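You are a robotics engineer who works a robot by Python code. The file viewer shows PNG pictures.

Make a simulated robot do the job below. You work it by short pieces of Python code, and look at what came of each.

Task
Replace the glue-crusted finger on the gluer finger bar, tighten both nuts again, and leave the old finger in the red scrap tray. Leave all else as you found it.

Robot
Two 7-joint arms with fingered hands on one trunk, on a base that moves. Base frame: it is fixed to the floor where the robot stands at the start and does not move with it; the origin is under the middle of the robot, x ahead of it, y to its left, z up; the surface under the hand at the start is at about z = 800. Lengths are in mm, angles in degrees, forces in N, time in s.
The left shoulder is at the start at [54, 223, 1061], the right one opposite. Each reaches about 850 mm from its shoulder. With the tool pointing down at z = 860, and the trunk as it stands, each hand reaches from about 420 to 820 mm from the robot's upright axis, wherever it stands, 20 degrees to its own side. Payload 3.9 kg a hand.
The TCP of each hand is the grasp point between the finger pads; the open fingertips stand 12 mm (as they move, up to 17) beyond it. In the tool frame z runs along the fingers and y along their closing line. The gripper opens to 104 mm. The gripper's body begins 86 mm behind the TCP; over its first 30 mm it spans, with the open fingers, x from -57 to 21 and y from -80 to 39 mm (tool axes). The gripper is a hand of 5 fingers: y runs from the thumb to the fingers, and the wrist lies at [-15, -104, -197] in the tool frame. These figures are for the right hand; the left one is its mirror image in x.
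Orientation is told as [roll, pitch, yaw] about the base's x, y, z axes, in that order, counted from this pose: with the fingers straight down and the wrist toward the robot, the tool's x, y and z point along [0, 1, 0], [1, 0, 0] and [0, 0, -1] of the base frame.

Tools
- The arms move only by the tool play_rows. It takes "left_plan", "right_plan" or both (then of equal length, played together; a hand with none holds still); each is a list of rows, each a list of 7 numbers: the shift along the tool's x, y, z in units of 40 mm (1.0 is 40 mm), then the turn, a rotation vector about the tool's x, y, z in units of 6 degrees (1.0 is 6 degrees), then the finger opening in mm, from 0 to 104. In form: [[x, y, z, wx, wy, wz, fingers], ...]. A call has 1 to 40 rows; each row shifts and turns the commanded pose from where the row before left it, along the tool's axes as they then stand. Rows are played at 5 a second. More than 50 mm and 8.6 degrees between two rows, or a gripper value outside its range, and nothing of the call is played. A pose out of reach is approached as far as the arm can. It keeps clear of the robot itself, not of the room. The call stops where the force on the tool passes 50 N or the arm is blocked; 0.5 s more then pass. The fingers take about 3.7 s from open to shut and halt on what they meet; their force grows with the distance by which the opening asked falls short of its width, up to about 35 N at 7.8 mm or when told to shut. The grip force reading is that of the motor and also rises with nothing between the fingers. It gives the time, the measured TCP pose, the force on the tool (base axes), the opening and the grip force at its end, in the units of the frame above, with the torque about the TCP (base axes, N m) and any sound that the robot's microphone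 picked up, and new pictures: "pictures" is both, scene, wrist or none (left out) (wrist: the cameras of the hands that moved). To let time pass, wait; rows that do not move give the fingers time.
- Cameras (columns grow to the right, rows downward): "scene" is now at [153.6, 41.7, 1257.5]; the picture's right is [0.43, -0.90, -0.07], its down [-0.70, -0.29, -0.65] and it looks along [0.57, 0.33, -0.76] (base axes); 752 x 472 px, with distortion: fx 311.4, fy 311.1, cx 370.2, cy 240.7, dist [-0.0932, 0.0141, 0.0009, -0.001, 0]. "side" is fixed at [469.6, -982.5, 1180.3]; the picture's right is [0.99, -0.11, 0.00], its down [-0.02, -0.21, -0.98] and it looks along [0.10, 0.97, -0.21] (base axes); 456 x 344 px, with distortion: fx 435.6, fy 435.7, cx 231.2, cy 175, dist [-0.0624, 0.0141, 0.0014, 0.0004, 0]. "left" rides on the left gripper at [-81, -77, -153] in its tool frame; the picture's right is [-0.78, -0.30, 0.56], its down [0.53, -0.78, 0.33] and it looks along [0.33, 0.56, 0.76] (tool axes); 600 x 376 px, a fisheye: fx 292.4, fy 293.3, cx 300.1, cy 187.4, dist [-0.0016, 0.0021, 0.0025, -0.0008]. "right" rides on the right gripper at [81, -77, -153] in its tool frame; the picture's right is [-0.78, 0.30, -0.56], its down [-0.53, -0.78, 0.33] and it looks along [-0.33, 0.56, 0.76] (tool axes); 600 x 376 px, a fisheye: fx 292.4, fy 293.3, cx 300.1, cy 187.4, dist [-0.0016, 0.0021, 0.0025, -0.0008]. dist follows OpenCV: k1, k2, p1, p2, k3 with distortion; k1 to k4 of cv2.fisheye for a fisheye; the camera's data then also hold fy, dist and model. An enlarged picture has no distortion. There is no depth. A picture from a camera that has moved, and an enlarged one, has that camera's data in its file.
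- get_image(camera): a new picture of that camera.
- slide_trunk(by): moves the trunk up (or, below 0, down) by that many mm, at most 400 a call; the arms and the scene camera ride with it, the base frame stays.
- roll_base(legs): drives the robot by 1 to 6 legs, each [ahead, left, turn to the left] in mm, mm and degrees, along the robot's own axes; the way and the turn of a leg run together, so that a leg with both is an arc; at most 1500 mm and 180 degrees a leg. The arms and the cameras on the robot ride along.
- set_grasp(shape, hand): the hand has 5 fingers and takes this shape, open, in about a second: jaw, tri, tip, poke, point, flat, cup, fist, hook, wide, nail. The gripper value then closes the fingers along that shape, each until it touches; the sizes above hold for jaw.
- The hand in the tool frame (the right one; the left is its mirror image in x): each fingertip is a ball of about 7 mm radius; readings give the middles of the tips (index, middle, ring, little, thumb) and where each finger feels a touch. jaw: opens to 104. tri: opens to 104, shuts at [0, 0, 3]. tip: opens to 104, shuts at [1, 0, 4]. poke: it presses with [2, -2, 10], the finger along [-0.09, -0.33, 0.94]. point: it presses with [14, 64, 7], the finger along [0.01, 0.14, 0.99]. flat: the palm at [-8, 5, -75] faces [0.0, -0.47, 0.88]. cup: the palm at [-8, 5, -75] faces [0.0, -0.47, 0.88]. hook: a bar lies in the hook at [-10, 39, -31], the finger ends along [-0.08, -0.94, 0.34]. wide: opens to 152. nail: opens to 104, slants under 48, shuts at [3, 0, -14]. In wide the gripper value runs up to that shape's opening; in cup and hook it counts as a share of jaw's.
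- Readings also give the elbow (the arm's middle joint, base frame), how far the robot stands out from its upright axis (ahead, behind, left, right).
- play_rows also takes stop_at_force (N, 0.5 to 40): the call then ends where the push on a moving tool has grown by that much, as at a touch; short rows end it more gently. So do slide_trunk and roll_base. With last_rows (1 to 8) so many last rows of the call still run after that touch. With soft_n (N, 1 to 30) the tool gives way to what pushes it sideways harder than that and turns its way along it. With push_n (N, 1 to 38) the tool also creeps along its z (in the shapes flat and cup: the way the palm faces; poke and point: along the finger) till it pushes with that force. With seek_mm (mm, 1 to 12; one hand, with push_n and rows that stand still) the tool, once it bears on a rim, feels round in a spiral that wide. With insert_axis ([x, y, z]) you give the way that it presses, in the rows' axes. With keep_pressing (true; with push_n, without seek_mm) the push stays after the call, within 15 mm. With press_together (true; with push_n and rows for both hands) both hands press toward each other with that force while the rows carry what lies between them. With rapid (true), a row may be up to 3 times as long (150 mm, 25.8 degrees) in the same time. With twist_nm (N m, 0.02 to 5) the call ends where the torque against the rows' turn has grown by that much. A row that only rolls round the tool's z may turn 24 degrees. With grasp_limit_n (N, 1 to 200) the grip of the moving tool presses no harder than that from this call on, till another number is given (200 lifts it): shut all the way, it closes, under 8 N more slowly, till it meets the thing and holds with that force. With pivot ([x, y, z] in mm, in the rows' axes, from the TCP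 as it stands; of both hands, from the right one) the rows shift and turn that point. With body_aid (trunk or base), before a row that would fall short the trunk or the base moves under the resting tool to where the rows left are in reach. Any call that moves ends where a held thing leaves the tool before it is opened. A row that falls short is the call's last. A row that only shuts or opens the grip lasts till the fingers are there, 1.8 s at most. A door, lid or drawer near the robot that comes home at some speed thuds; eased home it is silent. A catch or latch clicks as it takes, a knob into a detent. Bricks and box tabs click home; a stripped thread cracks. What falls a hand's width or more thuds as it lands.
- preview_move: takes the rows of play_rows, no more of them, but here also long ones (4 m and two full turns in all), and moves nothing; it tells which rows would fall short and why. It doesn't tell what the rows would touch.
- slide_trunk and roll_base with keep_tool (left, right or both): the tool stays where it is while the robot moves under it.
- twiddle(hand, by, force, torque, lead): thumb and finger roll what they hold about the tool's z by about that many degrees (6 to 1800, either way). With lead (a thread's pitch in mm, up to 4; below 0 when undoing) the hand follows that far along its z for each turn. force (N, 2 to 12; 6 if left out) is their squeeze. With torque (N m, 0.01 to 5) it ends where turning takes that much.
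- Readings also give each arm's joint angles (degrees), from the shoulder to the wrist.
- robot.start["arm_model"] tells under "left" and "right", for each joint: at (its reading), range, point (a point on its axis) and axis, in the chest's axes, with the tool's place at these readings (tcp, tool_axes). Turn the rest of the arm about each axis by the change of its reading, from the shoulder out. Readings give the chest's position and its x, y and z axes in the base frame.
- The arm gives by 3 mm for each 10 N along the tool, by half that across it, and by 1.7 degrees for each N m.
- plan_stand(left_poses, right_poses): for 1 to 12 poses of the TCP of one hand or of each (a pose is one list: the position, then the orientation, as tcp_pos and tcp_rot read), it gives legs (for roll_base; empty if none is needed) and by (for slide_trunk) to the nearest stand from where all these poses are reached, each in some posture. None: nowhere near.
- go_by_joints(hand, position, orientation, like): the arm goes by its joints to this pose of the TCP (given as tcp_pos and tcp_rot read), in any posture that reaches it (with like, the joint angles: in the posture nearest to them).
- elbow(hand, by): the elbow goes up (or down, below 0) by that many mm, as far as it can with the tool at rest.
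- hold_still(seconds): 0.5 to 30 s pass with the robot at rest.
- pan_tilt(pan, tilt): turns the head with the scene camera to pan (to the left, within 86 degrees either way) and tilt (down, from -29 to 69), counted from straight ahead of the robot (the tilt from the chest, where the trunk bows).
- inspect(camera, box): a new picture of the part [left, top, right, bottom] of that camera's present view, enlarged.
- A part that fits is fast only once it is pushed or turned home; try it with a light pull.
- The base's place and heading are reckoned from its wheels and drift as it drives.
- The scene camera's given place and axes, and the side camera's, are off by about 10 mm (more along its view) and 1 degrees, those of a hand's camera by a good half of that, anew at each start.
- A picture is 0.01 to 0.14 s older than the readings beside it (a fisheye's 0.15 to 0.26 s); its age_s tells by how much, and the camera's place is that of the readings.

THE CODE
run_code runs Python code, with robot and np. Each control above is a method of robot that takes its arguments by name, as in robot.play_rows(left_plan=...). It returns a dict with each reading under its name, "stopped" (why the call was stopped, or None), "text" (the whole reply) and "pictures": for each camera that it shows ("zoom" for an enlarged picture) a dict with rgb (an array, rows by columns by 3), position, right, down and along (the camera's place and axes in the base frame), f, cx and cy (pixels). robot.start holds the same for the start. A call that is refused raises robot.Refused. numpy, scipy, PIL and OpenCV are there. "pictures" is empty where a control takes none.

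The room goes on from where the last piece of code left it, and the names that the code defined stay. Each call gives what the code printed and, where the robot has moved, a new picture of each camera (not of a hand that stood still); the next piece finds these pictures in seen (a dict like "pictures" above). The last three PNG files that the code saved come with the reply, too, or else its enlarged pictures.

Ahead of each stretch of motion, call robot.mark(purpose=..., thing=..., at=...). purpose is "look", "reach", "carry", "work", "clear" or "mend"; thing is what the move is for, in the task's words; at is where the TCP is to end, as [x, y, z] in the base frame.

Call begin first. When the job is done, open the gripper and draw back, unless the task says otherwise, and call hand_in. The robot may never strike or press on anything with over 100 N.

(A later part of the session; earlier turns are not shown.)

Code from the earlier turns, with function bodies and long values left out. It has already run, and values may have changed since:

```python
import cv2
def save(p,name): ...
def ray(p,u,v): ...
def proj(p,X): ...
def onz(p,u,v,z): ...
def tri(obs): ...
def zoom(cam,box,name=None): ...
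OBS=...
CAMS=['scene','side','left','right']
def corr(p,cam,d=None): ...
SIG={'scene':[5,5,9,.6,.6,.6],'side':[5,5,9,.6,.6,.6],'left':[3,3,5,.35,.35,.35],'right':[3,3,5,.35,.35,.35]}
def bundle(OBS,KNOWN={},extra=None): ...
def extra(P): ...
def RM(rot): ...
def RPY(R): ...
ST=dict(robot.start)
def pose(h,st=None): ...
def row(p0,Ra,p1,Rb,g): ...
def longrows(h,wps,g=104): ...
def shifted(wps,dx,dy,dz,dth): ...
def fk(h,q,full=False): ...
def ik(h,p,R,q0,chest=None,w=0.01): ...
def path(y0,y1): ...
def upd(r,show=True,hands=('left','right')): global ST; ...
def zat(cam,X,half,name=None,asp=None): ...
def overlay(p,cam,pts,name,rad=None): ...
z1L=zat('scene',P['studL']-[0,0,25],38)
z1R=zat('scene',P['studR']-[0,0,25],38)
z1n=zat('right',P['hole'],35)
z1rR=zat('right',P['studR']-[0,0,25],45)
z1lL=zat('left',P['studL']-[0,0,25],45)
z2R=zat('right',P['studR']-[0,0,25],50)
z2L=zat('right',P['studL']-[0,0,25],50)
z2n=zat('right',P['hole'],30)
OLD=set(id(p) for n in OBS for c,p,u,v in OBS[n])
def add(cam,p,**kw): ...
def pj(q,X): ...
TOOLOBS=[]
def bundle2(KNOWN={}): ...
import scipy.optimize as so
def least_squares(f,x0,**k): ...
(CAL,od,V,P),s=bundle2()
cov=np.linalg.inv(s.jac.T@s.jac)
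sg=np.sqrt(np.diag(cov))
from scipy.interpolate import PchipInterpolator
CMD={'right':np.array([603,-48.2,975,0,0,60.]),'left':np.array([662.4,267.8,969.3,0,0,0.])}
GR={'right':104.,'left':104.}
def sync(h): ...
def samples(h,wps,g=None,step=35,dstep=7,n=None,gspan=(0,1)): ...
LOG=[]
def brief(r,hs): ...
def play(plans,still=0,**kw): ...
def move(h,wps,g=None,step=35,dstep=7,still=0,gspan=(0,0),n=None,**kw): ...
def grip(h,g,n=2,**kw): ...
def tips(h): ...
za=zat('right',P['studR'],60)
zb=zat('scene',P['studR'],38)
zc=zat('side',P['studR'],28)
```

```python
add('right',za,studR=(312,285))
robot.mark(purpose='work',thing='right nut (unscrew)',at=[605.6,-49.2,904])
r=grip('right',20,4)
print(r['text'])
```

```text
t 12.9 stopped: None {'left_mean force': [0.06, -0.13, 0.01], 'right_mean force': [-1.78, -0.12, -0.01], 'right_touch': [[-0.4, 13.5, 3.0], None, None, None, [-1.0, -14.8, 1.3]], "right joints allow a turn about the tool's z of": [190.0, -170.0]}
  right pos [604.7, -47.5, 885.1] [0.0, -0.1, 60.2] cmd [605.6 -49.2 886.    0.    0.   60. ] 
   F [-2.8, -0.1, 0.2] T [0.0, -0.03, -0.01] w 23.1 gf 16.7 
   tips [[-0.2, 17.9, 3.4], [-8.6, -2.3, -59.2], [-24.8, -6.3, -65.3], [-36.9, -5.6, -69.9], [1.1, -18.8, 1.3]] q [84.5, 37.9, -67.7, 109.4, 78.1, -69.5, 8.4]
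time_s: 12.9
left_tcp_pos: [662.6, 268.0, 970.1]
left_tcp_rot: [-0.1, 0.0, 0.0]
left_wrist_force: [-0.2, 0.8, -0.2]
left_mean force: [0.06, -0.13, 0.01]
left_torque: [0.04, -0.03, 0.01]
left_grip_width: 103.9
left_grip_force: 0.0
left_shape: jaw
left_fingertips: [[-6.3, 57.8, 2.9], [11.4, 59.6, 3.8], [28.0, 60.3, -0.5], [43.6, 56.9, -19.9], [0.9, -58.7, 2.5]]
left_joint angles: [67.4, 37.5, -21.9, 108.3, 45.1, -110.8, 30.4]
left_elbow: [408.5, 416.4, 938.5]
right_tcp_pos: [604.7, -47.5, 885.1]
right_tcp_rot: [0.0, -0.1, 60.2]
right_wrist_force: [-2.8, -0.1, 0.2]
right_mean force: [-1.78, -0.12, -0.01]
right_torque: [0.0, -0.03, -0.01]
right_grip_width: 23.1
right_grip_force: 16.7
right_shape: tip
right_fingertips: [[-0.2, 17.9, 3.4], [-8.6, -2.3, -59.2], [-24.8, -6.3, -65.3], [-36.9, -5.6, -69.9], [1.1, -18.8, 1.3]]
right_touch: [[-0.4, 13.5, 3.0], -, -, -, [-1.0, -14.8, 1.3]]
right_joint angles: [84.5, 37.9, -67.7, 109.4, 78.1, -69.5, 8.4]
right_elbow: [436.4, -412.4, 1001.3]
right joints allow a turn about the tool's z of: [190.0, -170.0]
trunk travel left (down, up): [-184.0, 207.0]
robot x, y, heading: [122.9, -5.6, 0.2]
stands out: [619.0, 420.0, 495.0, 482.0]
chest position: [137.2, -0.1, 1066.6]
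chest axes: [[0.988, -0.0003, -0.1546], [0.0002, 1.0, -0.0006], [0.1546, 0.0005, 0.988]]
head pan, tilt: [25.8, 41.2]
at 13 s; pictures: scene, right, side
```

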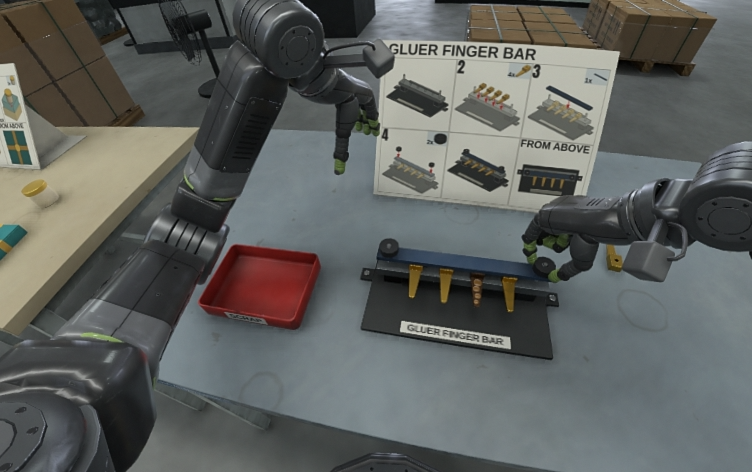

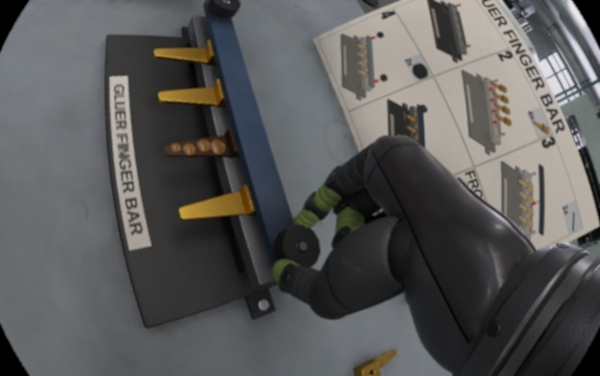

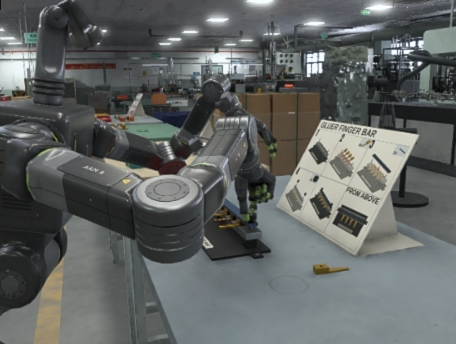

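```python
zb0=zat('scene',P['studR'],38,'a.png')
for tw in (0.15,0.15,0.15,0.2):
    r=move('right',[[605.6,-49.2,886,78]],g=0,dstep=2.5,twist_nm=tw)
    if not r['stopped']: break
    CMD['right'][:5]=[605.6,-49.2,886,0,0]
zb1=zat('scene',P['studR'],38,'b.png')
```

```text
t 15.1 stopped: None {'right_touch': [[-0.8, 15.4, 2.8], None, None, None, [1.6, -14.0, 3.0]], "right joints allow a turn about the tool's z of": [180.0, -150.0]}
  right pos [603.4, -48.7, 886.0] [0.3, 0.1, 77.6] cmd [605.6 -49.2 886.    0.    0.   78. ] 
   F [-5.7, -1.5, 0.0] T [0.02, -0.01, -0.06] w 21.6 gf 34.6 
   tips [[-0.2, 17.9, 3.4], [-8.6, -2.3, -59.2], [-24.7, -5.4, -64.5], [-37.4, -5.3, -70.1], [2.9, -17.4, 2.0]] q [84.3, 36.2, -66.5, 102.0, 91.3, -71.0, -15.7]
at 15 s; pictures: scene, right, side, a.png, b.png
```

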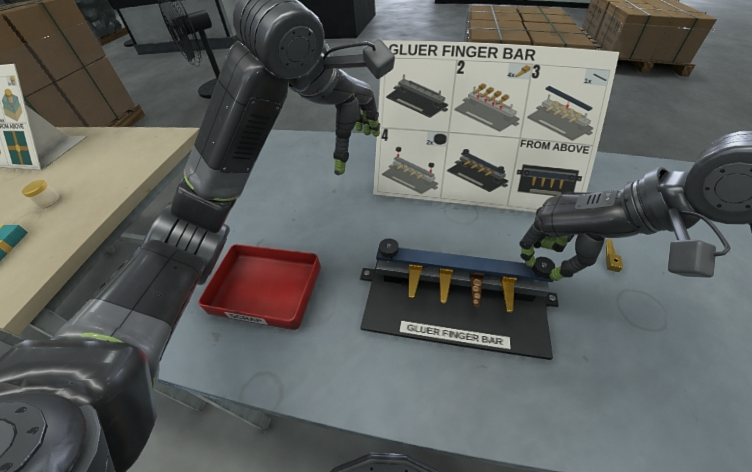

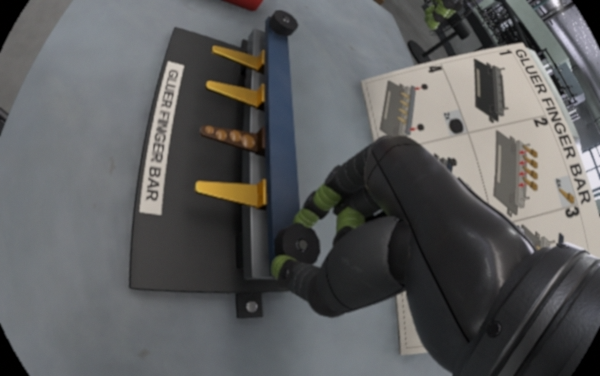

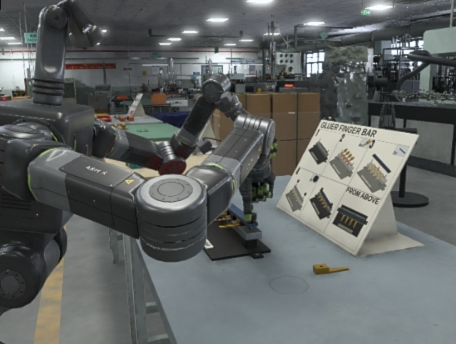

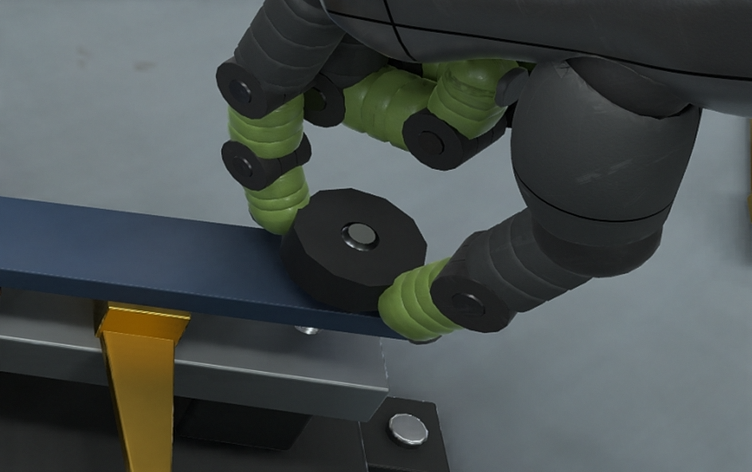

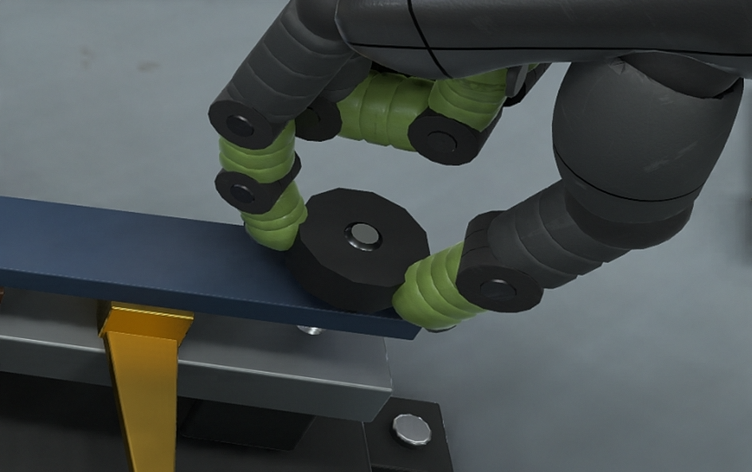

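```python
def twid(h,**kw):
    r=robot.twiddle(hand=h,**kw);upd(r,False);LOG.append(r);brief(r,[h]);GR[h]=r[h+'_grip_width'];return r
r=twid('right',by=-720,lead=-1.25,force=6)
zb=zat('scene',P['studR'],38,'a.png');zc=zat('side',P['studR'],28,'b.png');za=zat('right',P['studR'],60,'c.png')
```

```text
t 85.7 stopped: None {'left_mean force': [-0.04, 0.05, -0.15], 'right_mean force': [0.07, -0.1, -0.36], 'fingers rolled': -720.0, 'strokes': 8}
  right pos [606.0, -49.5, 889.2] [0.3, -0.1, 77.6] cmd [605.6 -49.2 886.    0.    0.   78. ] 
   F [-0.2, -0.3, 0.4] T [0.02, -0.02, 0.0] w 34.9 gf 0.2 
   tips [[0.5, 23.1, 4.3], [-8.5, -3.3, -47.4], [-24.8, -7.0, -56.2], [-36.5, -8.4, -62.5], [-0.5, -26.2, 3.4]] q [85.8, 36.6, -68.4, 101.8, 92.3, -69.6, -15.8]
at 86 s; pictures: scene, right, side, a.png, b.png, c.png
```

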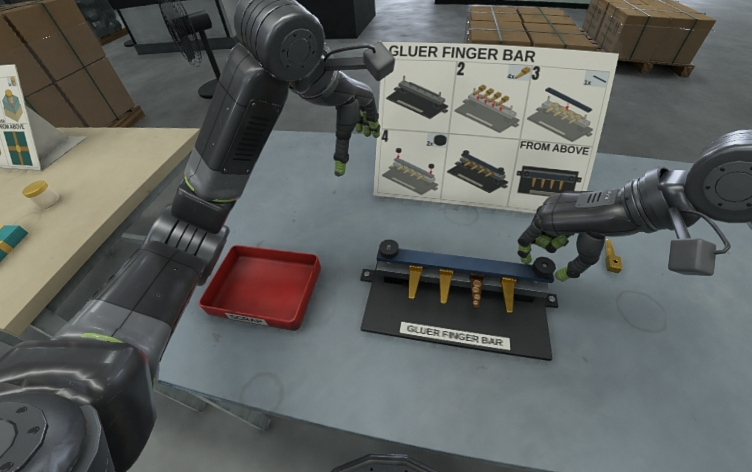

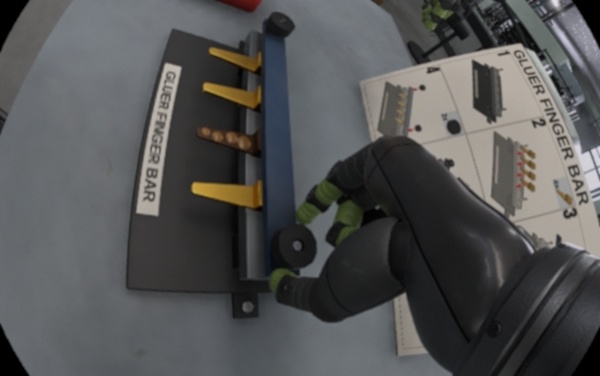

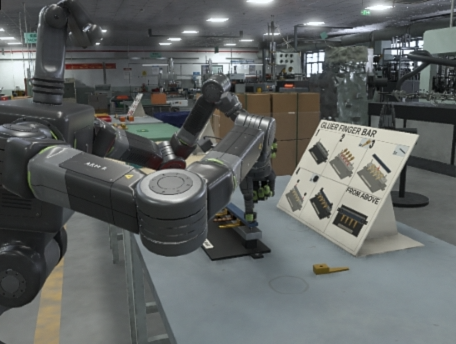

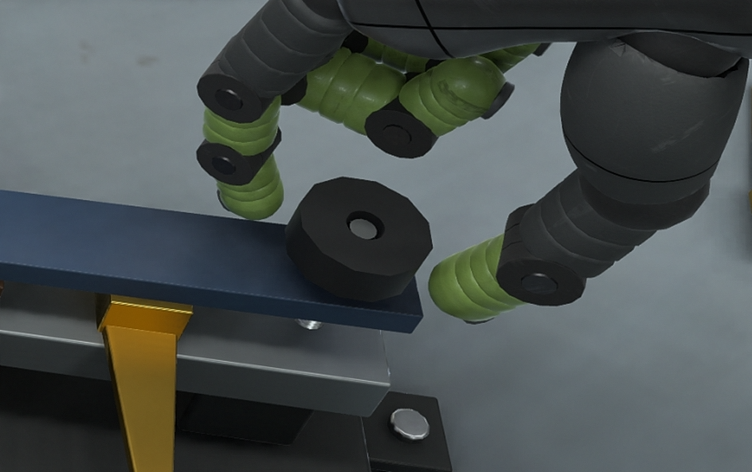

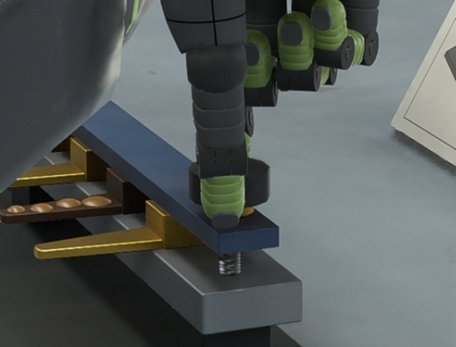

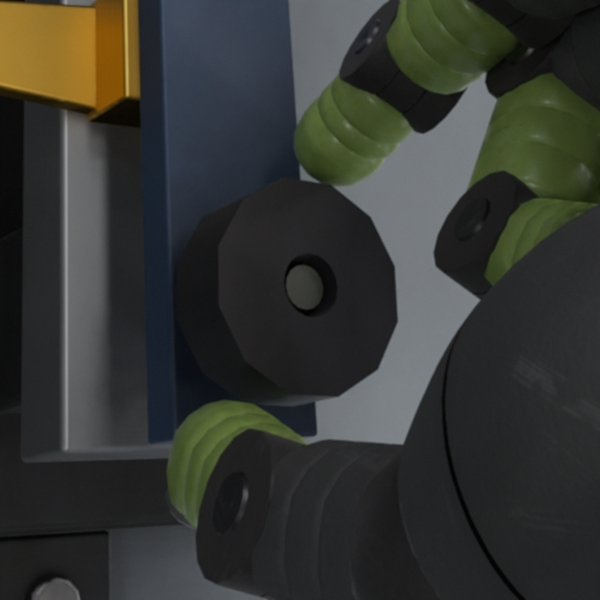

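```python
import time
t0=time.time()
r=twid('right',by=-1800,lead=-1.25,force=6)
print(time.time()-t0)
zb=zat('scene',P['studR'],38,'a.png');zc=zat('side',P['studR'],28,'b.png');za=zat('right',P['studR']+[0,0,8],60,'c.png')
```

```text
t 146.1 stopped: it has come off its thread and is still held {'right_touch': [[0.9, 13.2, 3.2], None, None, None, [-0.4, -15.1, 3.4]], 'fingers rolled': -850.0, 'strokes': 6}
  right pos [605.5, -50.1, 895.1] [0.0, -0.3, -153.1] cmd [605.6 -49.2 886.    0.    0.   78. ] 
   F [0.8, 0.4, -0.6] T [-0.01, -0.01, -0.01] w 24.1 gf 5.6 
   tips [[0.1, 18.5, 4.3], [-8.0, -2.1, -58.5], [-25.3, -4.3, -66.0], [-37.2, -6.1, -69.7], [-0.6, -20.0, 3.2]] q [111.2, 2.7, -107.3, 59.3, 126.7, -115.5, -150.7]
135.3791892528534
at 146 s; pictures: scene, right, side, a.png, b.png, c.png
```

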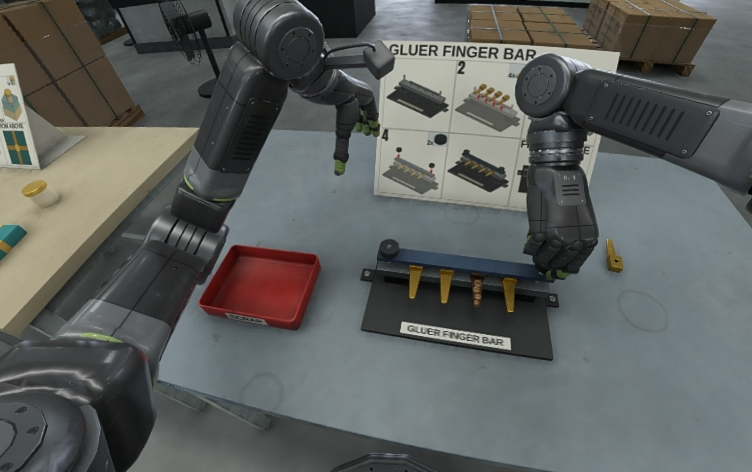

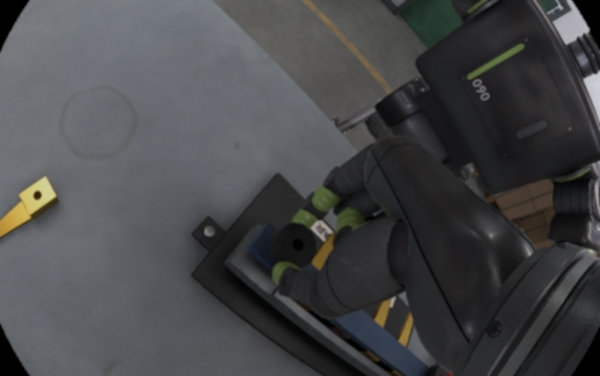

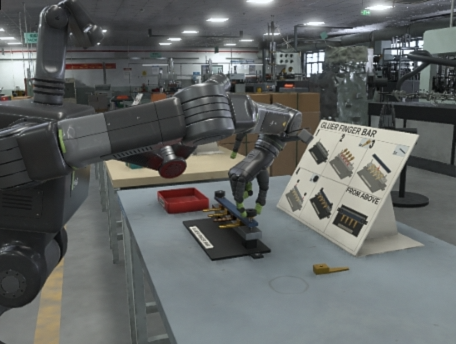

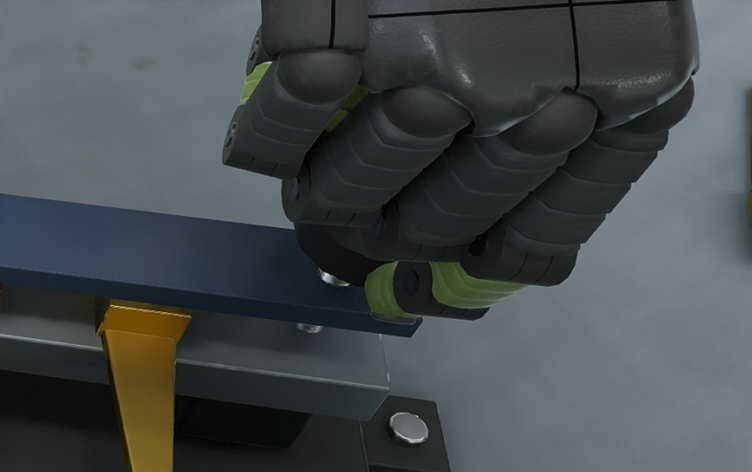

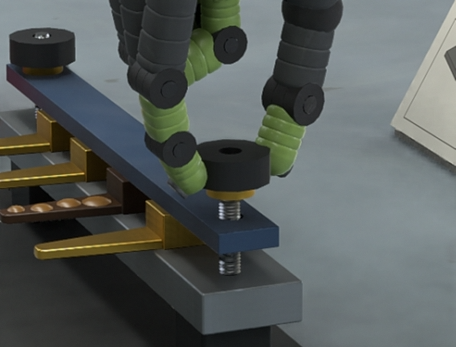

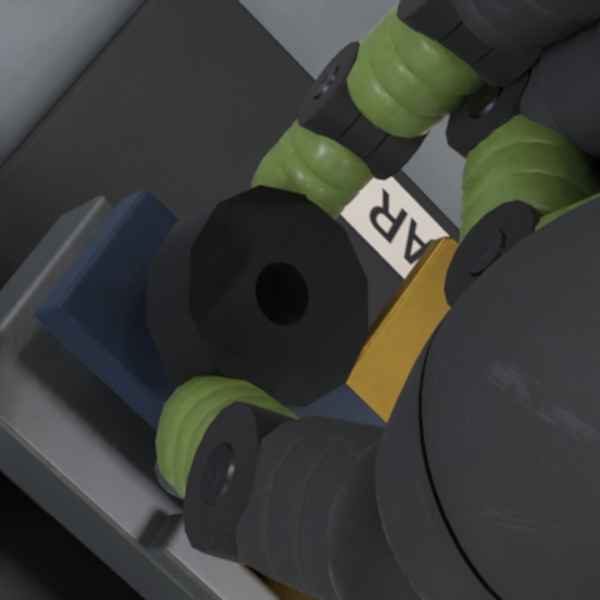

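```python
z3R=zat('right',P['lugR'],40);overlay(z3R,'right',P.values(),'a.png')
z3n=zat('right',P['hole'],35);overlay(z3n,'right',P.values(),'b.png')
print(r['text'])
za3=za
```

```text
time_s: 146.1
left_tcp_pos: [663.8, 268.4, 969.1]
left_tcp_rot: [-0.1, 0.0, 0.0]
left_wrist_force: [-0.8, -0.2, -0.5]
left_torque: [0.01, 0.01, 0.0]
left_grip_width: 103.9
left_grip_force: 0.0
left_shape: jaw
left_fingertips: [[-6.3, 57.8, 2.9], [11.4, 59.6, 3.8], [28.0, 60.3, -0.5], [43.6, 56.9, -19.9], [0.9, -58.7, 2.5]]
left_joint angles: [67.3, 37.6, -22.0, 108.5, 45.2, -110.8, 30.6]
left_elbow: [408.8, 418.5, 940.0]
right_tcp_pos: [605.5, -50.1, 895.1]
right_tcp_rot: [0.0, -0.3, -153.1]
right_wrist_force: [0.8, 0.4, -0.6]
right_torque: [-0.01, -0.01, -0.01]
right_grip_width: 24.1
right_grip_force: 5.6
right_shape: tip
right_fingertips: [[0.1, 18.5, 4.3], [-8.0, -2.1, -58.5], [-25.3, -4.3, -66.0], [-37.2, -6.1, -69.7], [-0.6, -20.0, 3.2]]
right_touch: [[0.9, 13.2, 3.2], -, -, -, [-0.4, -15.1, 3.4]]
right_joint angles: [111.2, 2.7, -107.3, 59.3, 126.7, -115.5, -150.7]
right_elbow: [494.4, -217.6, 1125.4]
trunk travel left (down, up): [-185.0, 206.0]
robot x, y, heading: [122.9, -5.6, 0.2]
stands out: [634.0, 420.0, 497.0, 294.0]
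chest position: [136.4, 0.6, 1067.9]
chest axes: [[0.988, -0.0005, -0.1543], [0.0003, 1.0, -0.0014], [0.1543, 0.0013, 0.988]]
head pan, tilt: [25.8, 41.2]
fingers rolled: -850.0
strokes: 6
stopped: it has come off its thread and is still held
at 146 s; pictures: a.png, b.png
```

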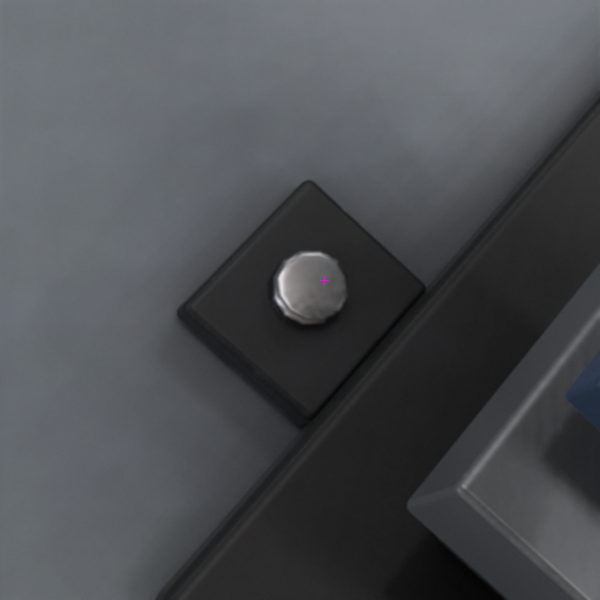

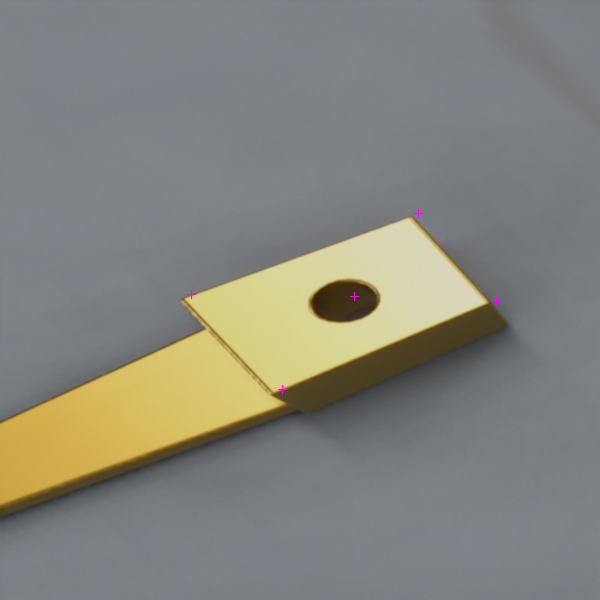

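```python
add('right',z3R,lugR=(311,285),barFR=(0,0)); OBS['barFR'].pop()
add('right',z3n,hole=(344,300.5),nA=(489,303),nB=(410,217),nC=(181,299),nD=(272,394))
(CAL,od,V,P),s=bundle2();print(CAL,s.cost);print({n:P[n] for n in('studL','studR','hole')})
robot.mark(purpose='carry',thing='right nut (lay it on the bench)',at=[595,-150,815])
CMD['right']=np.array([605.5,-49.8,895.1,0,0,206.9]);GR['right']=0
r=move('right',[[605.5,-49.8,912,206.9]],g=0,step=5,grasp_limit_n=9,stop_at_force=5)
zc=zat('side',P['studR'],28,'a.png')
```

```text
{'scene': array([ 3.41,  0.78, 14.08,  0.06, -0.06, -0.09]), 'side': array([-1.04,  1.84, -3.28, -0.03, -0.21,  0.7 ]), 'left': array([-0.77, -5.96, -0.01,  0.12, -0.01,  0.24]), 'right': array([-0.1 , -0.79,  2.07,  0.21,  0.29, -0.44])} 44.75303159564412
{'studL': array([554.71, 168.72, 888.28]), 'studR': array([606.46, -49.26, 888.26]), 'hole': array([ 731.33, -185.31,  813.28])}
t 147.6 stopped: None {'right_touch': [[0.0, 12.6, 4.8], None, None, None, [0.6, -14.1, 2.7]], "right joints allow a turn about the tool's z of": [150.0, -20.0]}
  right pos [605.3, -48.4, 912.3] [0.0, -0.3, -153.1] cmd [605.5 -49.8 912.    0.    0.  206.9] 
   F [0.0, 0.3, 0.1] T [0.04, 0.02, 0.01] w 23.2 gf 9.2 
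   tips [[0.0, 17.5, 4.1], [-8.0, -2.1, -58.5], [-25.3, -4.3, -66.0], [-37.2, -6.1, -69.7], [-0.6, -20.0, 3.2]] q [114.3, 2.0, -110.0, 58.9, 130.4, -115.6, -151.8]
at 148 s; pictures: scene, right, side, a.png
```

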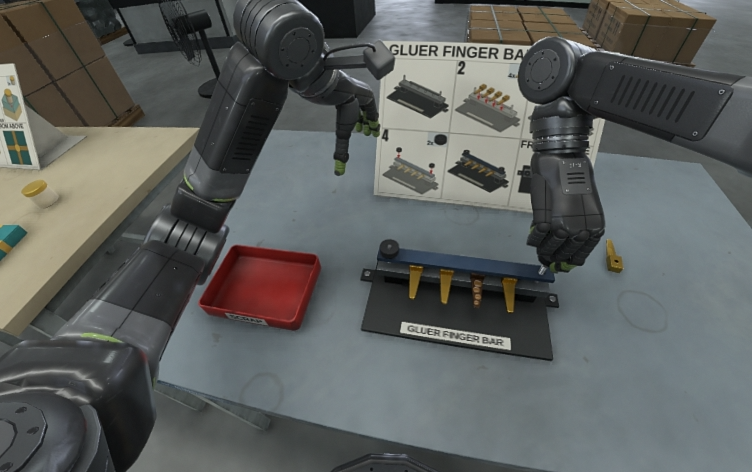

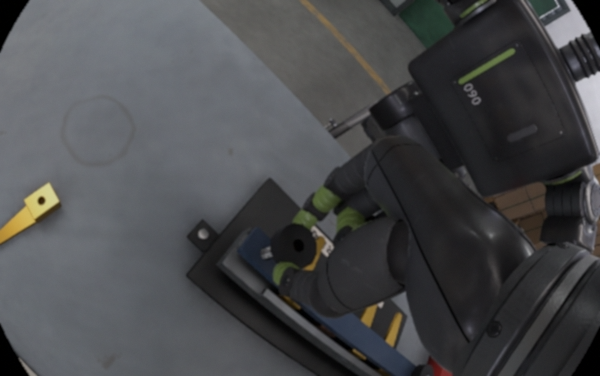

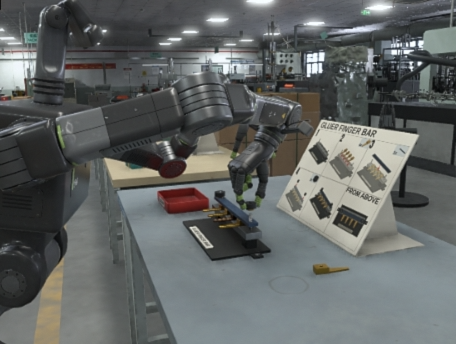

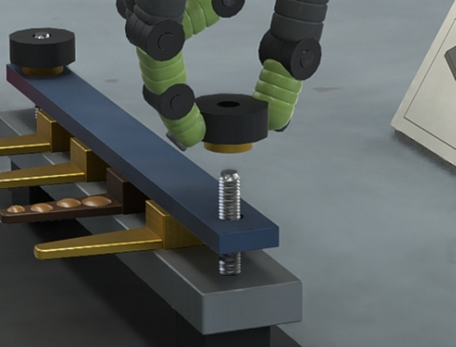

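```python
def move2(L,Rr,still=0,**kw):
    a=samples('left',**L);b=samples('right',**Rr);n=max(len(a[0]),len(b[0]))
    return play({'left':samples('left',**L,n=n),'right':samples('right',**Rr,n=n)},still,**kw)
r=upd(robot.set_grasp(shape='tip',hand='left'),False)
CMD['left']=np.array([663,268,969.5,0,0,0.])
r=move2(dict(wps=[[554.7,168.7,935,-70]],g=46,gspan=(0,.5)),dict(wps=[[598,-125,915,150],[590,-170,860,105],[590,-170,824,100]],g=0,dstep=8))
r=move('right',[[590,-170,811,100]],step=2,stop_at_force=2.5)
za=zat('left',P['studL']-[0,0,15],60);overlay(za,'left',tips('left')+list(P.values()),'a.png')
zb=zat('scene',P['studL']+[0,0,20],45);overlay(zb,'scene',tips('left')+[P['studL']],'b.png',7)
zc=zat('side',[590,-170,815],28,'c.png')
```

```text
t 153.1 stopped: None {'right_touch': [[-0.1, 13.3, 3.9], None, None, None, [-0.1, -15.2, 3.8]], "left joints allow a turn about the tool's z of": [160.0, -190.0], "right joints allow a turn about the tool's z of": [40.0, -130.0]}
  left pos [554.8, 168.4, 934.2] [-0.4, 0.1, -69.9] cmd [554.7 168.7 935.    0.    0.  -70. ] 
   F [-0.7, -0.6, 0.2] T [0.0, -0.01, -0.01] w 43.9 gf 0.1 
   tips [[-0.4, 30.3, 2.9], [8.9, -4.2, -47.1], [25.2, -7.1, -55.2], [35.6, -8.0, -61.6], [0.5, -31.4, 3.4]] q [62.3, 43.4, -26.1, 116.2, 88.5, -96.8, -11.9]
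  right pos [588.5, -170.8, 825.8] [0.2, -0.5, 100.0] cmd [ 590. -170.  824.    0.    0.  100.] 
   F [0.0, 0.6, 0.5] T [-0.02, -0.02, 0.03] w 23.4 gf 9.0 
   tips [[0.0, 17.5, 4.1], [-8.0, -2.1, -58.5], [-25.3, -4.3, -66.0], [-37.2, -6.1, -69.7], [-0.6, -20.0, 3.2]] q [112.5, 49.0, -116.3, 96.2, 134.7, -56.7, -72.3]
t 155.6 stopped: stopped in row 8 (right hand): the force on the tool changed by as much as was asked; the commanded pose now lies on the row's line, as far along as the tool got {'right_touch': [[-0.4, 13.2, 4.1], None, None, None, [0.3, -14.0, 2.6]], "right joints allow a turn about the tool's z of": [40.0, -130.0], 'stopped in row 8 (right hand)': "the force on the tool changed by as much as was asked; the commanded pose now lies on the row's line, as far along as the tool got"}
  right pos [589.5, -170.7, 812.6] [0.2, 0.2, 100.1] cmd [ 589.5 -170.7  812.6    0.2    0.2  100.1] 
   F [-0.3, -0.4, 2.0] T [-0.01, -0.02, 0.02] w 21.8 gf 9.2 
   tips [[-0.1, 18.4, 4.2], [-8.0, -2.1, -58.5], [-25.3, -4.3, -66.0], [-37.2, -6.1, -69.7], [-0.6, -20.0, 3.2]] q [111.0, 48.6, -116.4, 95.8, 133.7, -55.8, -72.7]
at 156 s; pictures: scene, right, left, side, a.png, b.png, c.png
```

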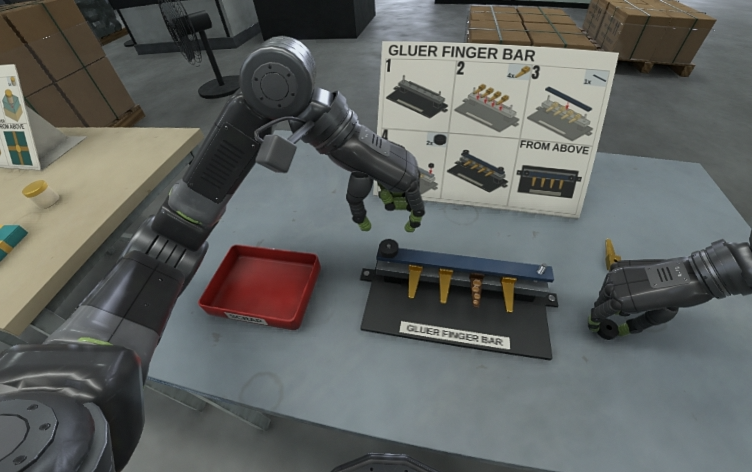

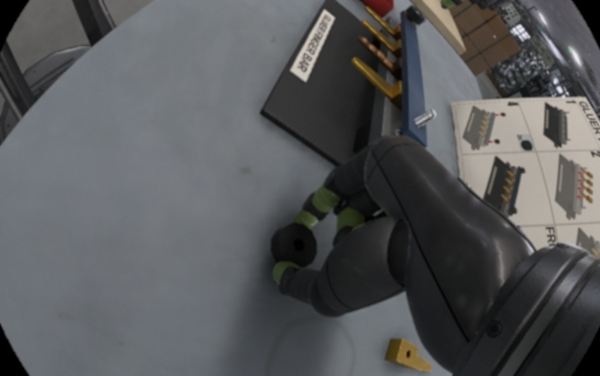

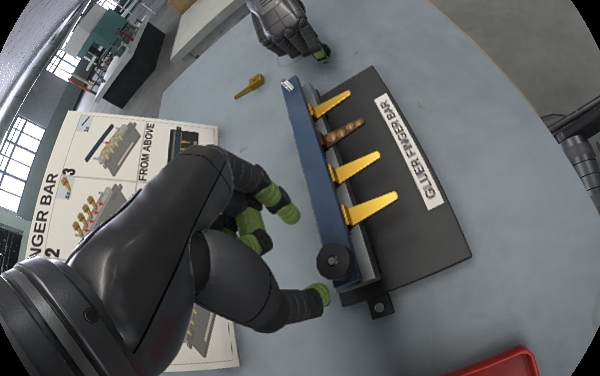

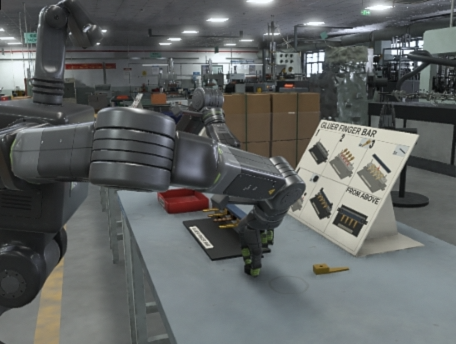

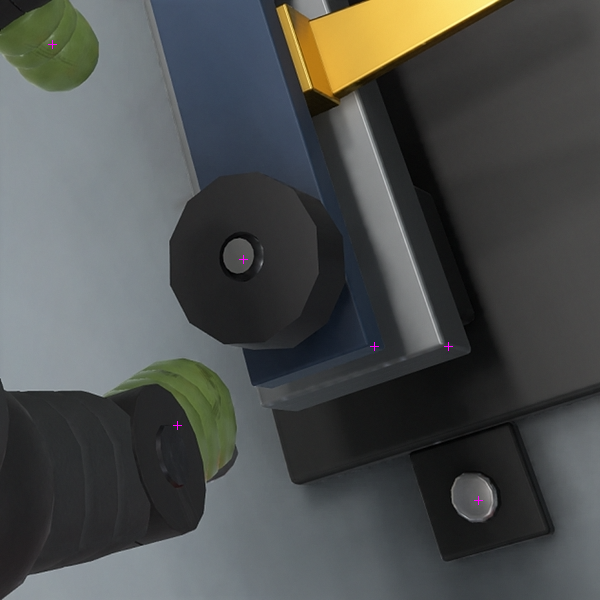

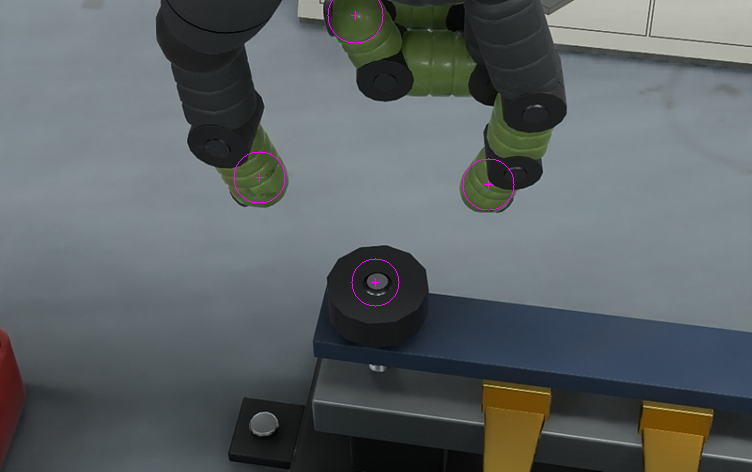

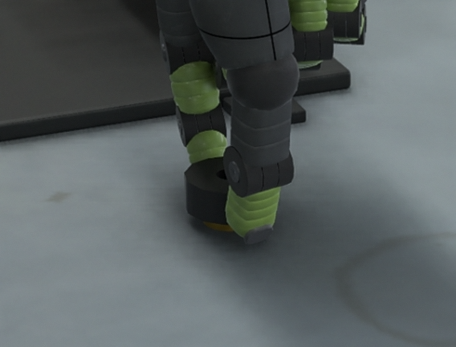

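```python
add('left',za,studL=(238,256),lugL=(473,496))
add('scene',zb,studL=(377.5,281),lugL=(264,423))
(CAL,od,V,P),s=bundle2();print(CAL,s.cost);print({n:P[n] for n in('studL','studR','hole')})
zRnut_held=zat('right',[590,-170,815],60)
robot.mark(purpose='clear',thing='right nut',at=[590,-170,915])
r=grip('right',46,1)
robot.mark(purpose='reach',thing='left nut',at=[float(P['studL'][0]),float(P['studL'][1]),886])
SL=P['studL'][:2].copy()
r=move2(dict(wps=[[*SL,885.5,-70]],step=12),dict(wps=[[590,-170,915,100]],step=25),still=2)
za=zat('left',P['studL'],60);overlay(za,'left',tips('left')+[P['studL']],'a.png',7)
zb=zat('scene',P['studL'],38);overlay(zb,'scene',tips('left')+[P['studL']],'b.png',7)
zc=zat('side',[590,-170,815],28,'c.png')
```

```text
{'scene': array([ 3.39,  0.63, 14.18,  0.03, -0.06, -0.09]), 'side': array([-0.78,  1.68, -2.81, -0.04, -0.22,  0.71]), 'left': array([-0.54, -6.06,  0.1 ,  0.08,  0.05,  0.24]), 'right': array([-0.02, -0.77,  2.14,  0.2 ,  0.28, -0.44])} 45.6967065551523
{'studL': array([554.75, 168.5 , 888.31]), 'studR': array([606.49, -49.39, 888.32]), 'hole': array([ 731.27, -185.38,  813.4 ])}
t 157.3 stopped: None {'left_mean force': [-0.05, 0.07, 0.13], 'right_mean force': [0.26, -0.16, 0.6], "right joints allow a turn about the tool's z of": [40.0, -130.0]}
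  right pos [589.4, -170.6, 812.1] [0.2, 0.2, 100.1] cmd [ 589.5 -170.7  812.6    0.2    0.2  100.1] 
   F [-0.2, -0.2, 0.3] T [0.02, 0.01, -0.03] w 45.0 gf 0.0 
   tips [[0.4, 29.9, 4.3], [-8.9, -3.2, -47.5], [-25.0, -7.1, -56.5], [-35.7, -8.0, -62.1], [-0.6, -31.2, 3.2]] q [110.9, 48.7, -116.4, 95.8, 133.6, -55.7, -72.7]
t 159.0 stopped: None {'left_mean force': [-0.29, 0.12, 0.21], 'right_mean force': [-0.26, 0.18, -0.27], "left joints allow a turn about the tool's z of": [170.0, -190.0], "right joints allow a turn about the tool's z of": [230.0, -130.0]}
  left pos [553.7, 168.1, 886.6] [-0.4, 0.1, -69.9] cmd [554.75 168.5  885.5    0.     0.   -70.  ] 
   F [0.2, 0.1, 0.6] T [-0.05, 0.01, -0.02] w 43.9 gf 0.2 
   tips [[-0.4, 30.3, 2.9], [8.9, -4.2, -47.1], [25.2, -7.1, -55.2], [35.6, -8.0, -61.6], [0.5, -31.4, 3.4]] q [54.4, 45.0, -26.7, 117.6, 84.4, -91.6, -16.0]
  right pos [590.2, -169.3, 913.8] [0.2, -0.4, 100.1] cmd [ 590. -170.  915.    0.    0.  100.] 
   F [-1.2, 0.2, 0.0] T [0.01, 0.0, 0.02] w 45.1 gf 0.0 
   tips [[0.4, 29.9, 4.3], [-8.9, -2.9, -47.1], [-25.0, -7.1, -56.5], [-36.1, -8.2, -62.1], [-0.6, -31.2, 3.2]] q [121.2, 49.4, -112.8, 95.7, 138.2, -65.6, -67.0]
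at 159 s; pictures: scene, right, left, side, a.png, b.png, c.png
```

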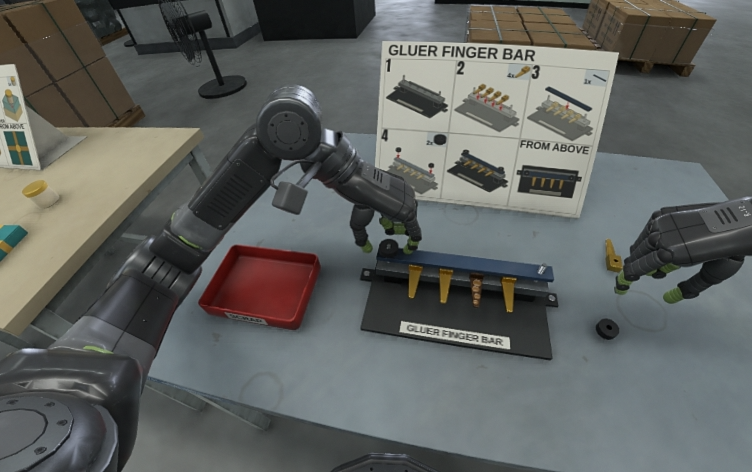

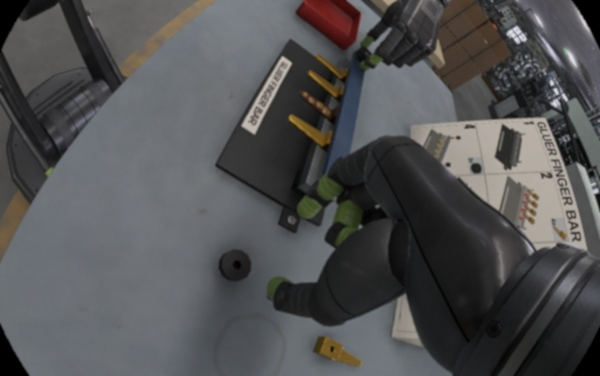

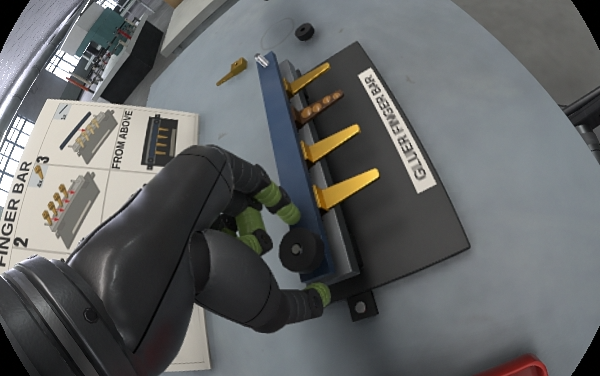

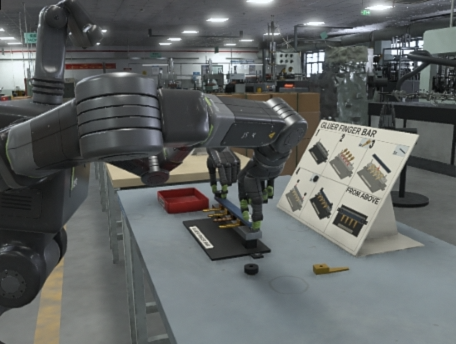

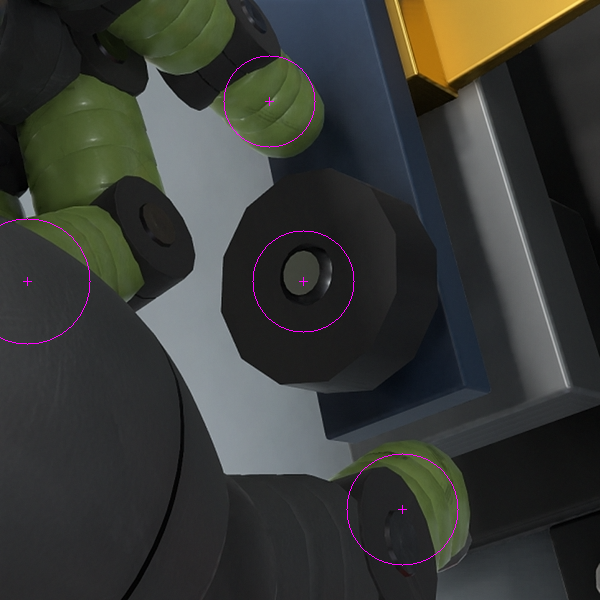

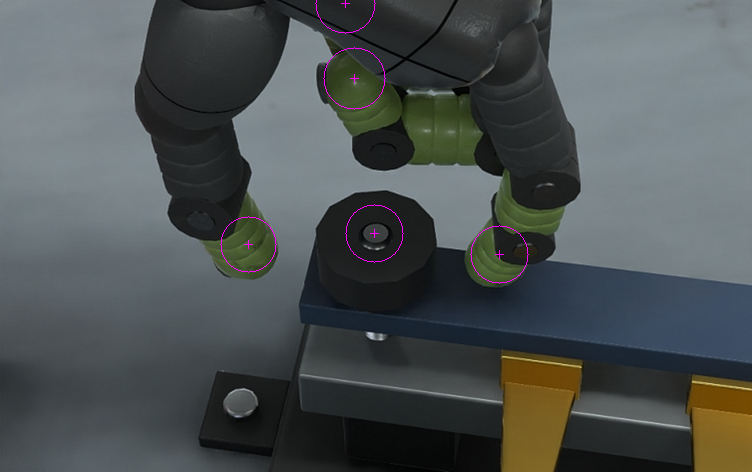

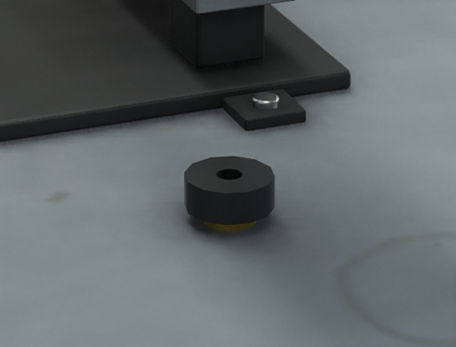

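```python
zl_nut0=za
robot.mark(purpose='work',thing='left nut (unscrew)',at=[float(SL[0]),float(SL[1]),895])
r=twid('left',by=-1800,lead=-1.25,force=9)
zb=zat('scene',P['studL'],38,'a.png');zc=zat('side',P['studL'],28,'b.png');za=zat('left',P['studL']+[0,0,8],60,'c.png')
```

```text
t 233.4 stopped: None {'left_mean force': [0.41, 0.27, -0.27], 'right_mean force': [-0.11, 0.1, 0.06], 'fingers rolled': -1070.0, 'strokes': 7}
  left pos [553.0, 169.1, 889.7] [0.2, -0.9, 96.4] cmd [554.75 168.5  885.5    0.     0.   -70.  ] 
   F [-1.2, 0.7, -0.3] T [0.04, -0.02, -0.01] w 31.2 gf 0.1 
   tips [[-1.4, 22.7, 4.2], [8.0, -3.7, -49.5], [25.0, -7.3, -56.8], [37.0, -7.3, -63.7], [-0.5, -23.7, 2.9]] q [119.6, 24.0, -112.0, 106.4, 100.9, -110.2, 172.3]
at 233 s; pictures: scene, left, side, a.png, b.png, c.png
```

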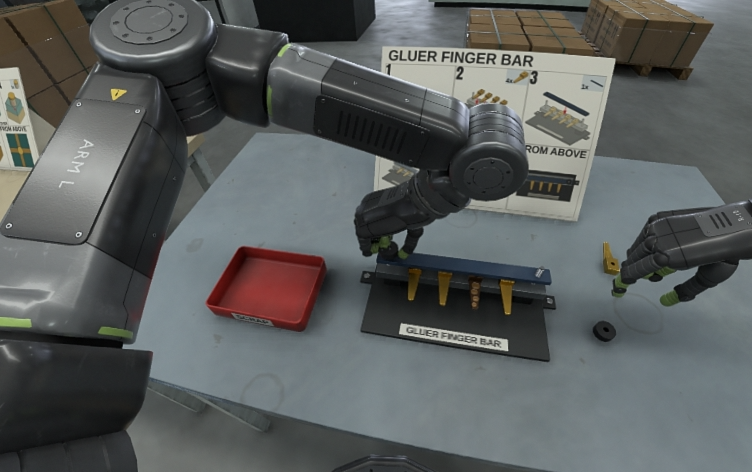

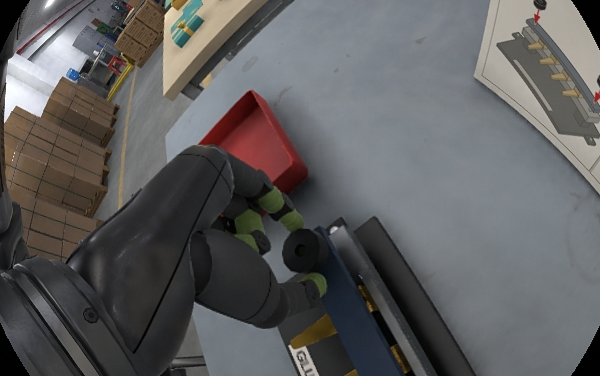

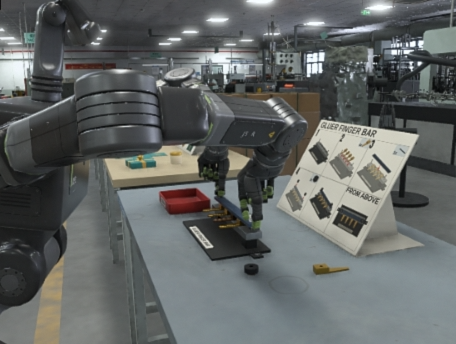

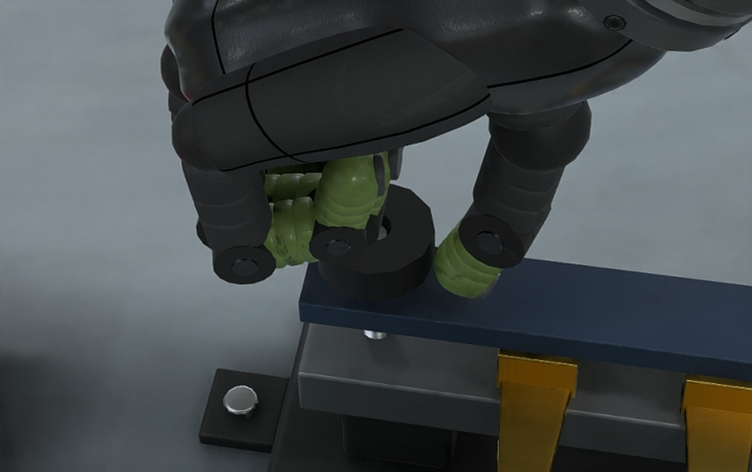

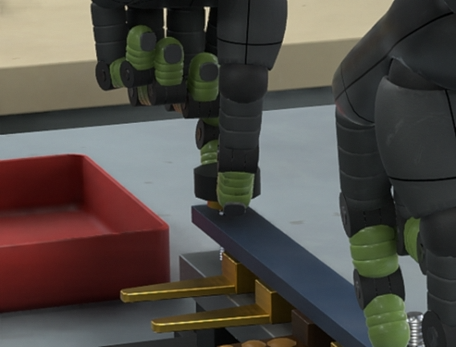

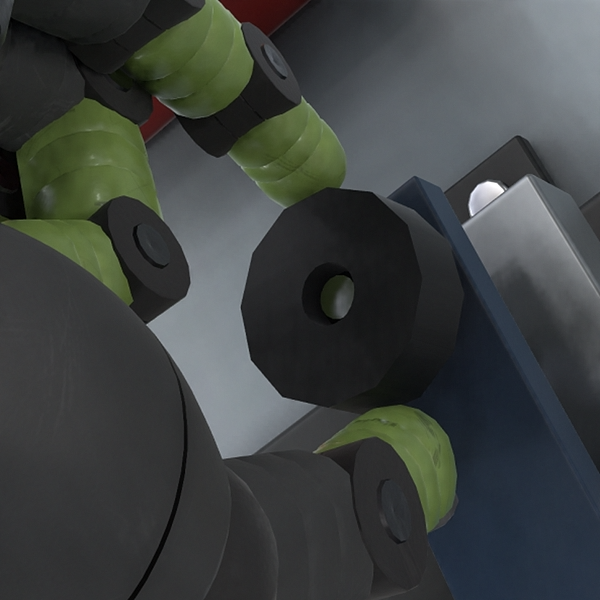

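```python
print(ST['chest position'],ST['chest axes'],ST['trunk travel left (down, up)'],ST['right_tcp_pos'])
sync('left');CMD['left'][:3]=[553.8,168.8,889.5]
r=move('left',[[*SL,889.5,-60]],g=42,dstep=8,still=0)
za=zat('left',P['studL']+[0,0,4],60,'a.png')
```

```text
[134.4, -1.3, 1072.9] [[0.9891, -0.0002, -0.1469], [0.0003, 1.0, 0.0007], [0.1469, -0.0008, 0.9891]] [-189.0, 202.0] [590.2, -170.9, 914.4]
t 238.2 stopped: None {"left joints allow a turn about the tool's z of": [180.0, -180.0]}
  left pos [554.6, 168.9, 889.4] [0.1, -0.1, -59.9] cmd [554.75 168.5  889.5    0.     0.   -60.  ] 
   F [-0.4, 0.9, -0.3] T [0.03, 0.01, -0.01] w 39.7 gf 0.0 
   tips [[-0.4, 28.0, 3.3], [8.1, -4.0, -47.5], [25.0, -7.0, -55.1], [37.2, -7.9, -61.9], [0.6, -28.7, 2.4]] q [126.1, 61.7, -118.8, 121.4, 102.5, -43.1, -6.1]
at 238 s; pictures: scene, left, side, a.png
```

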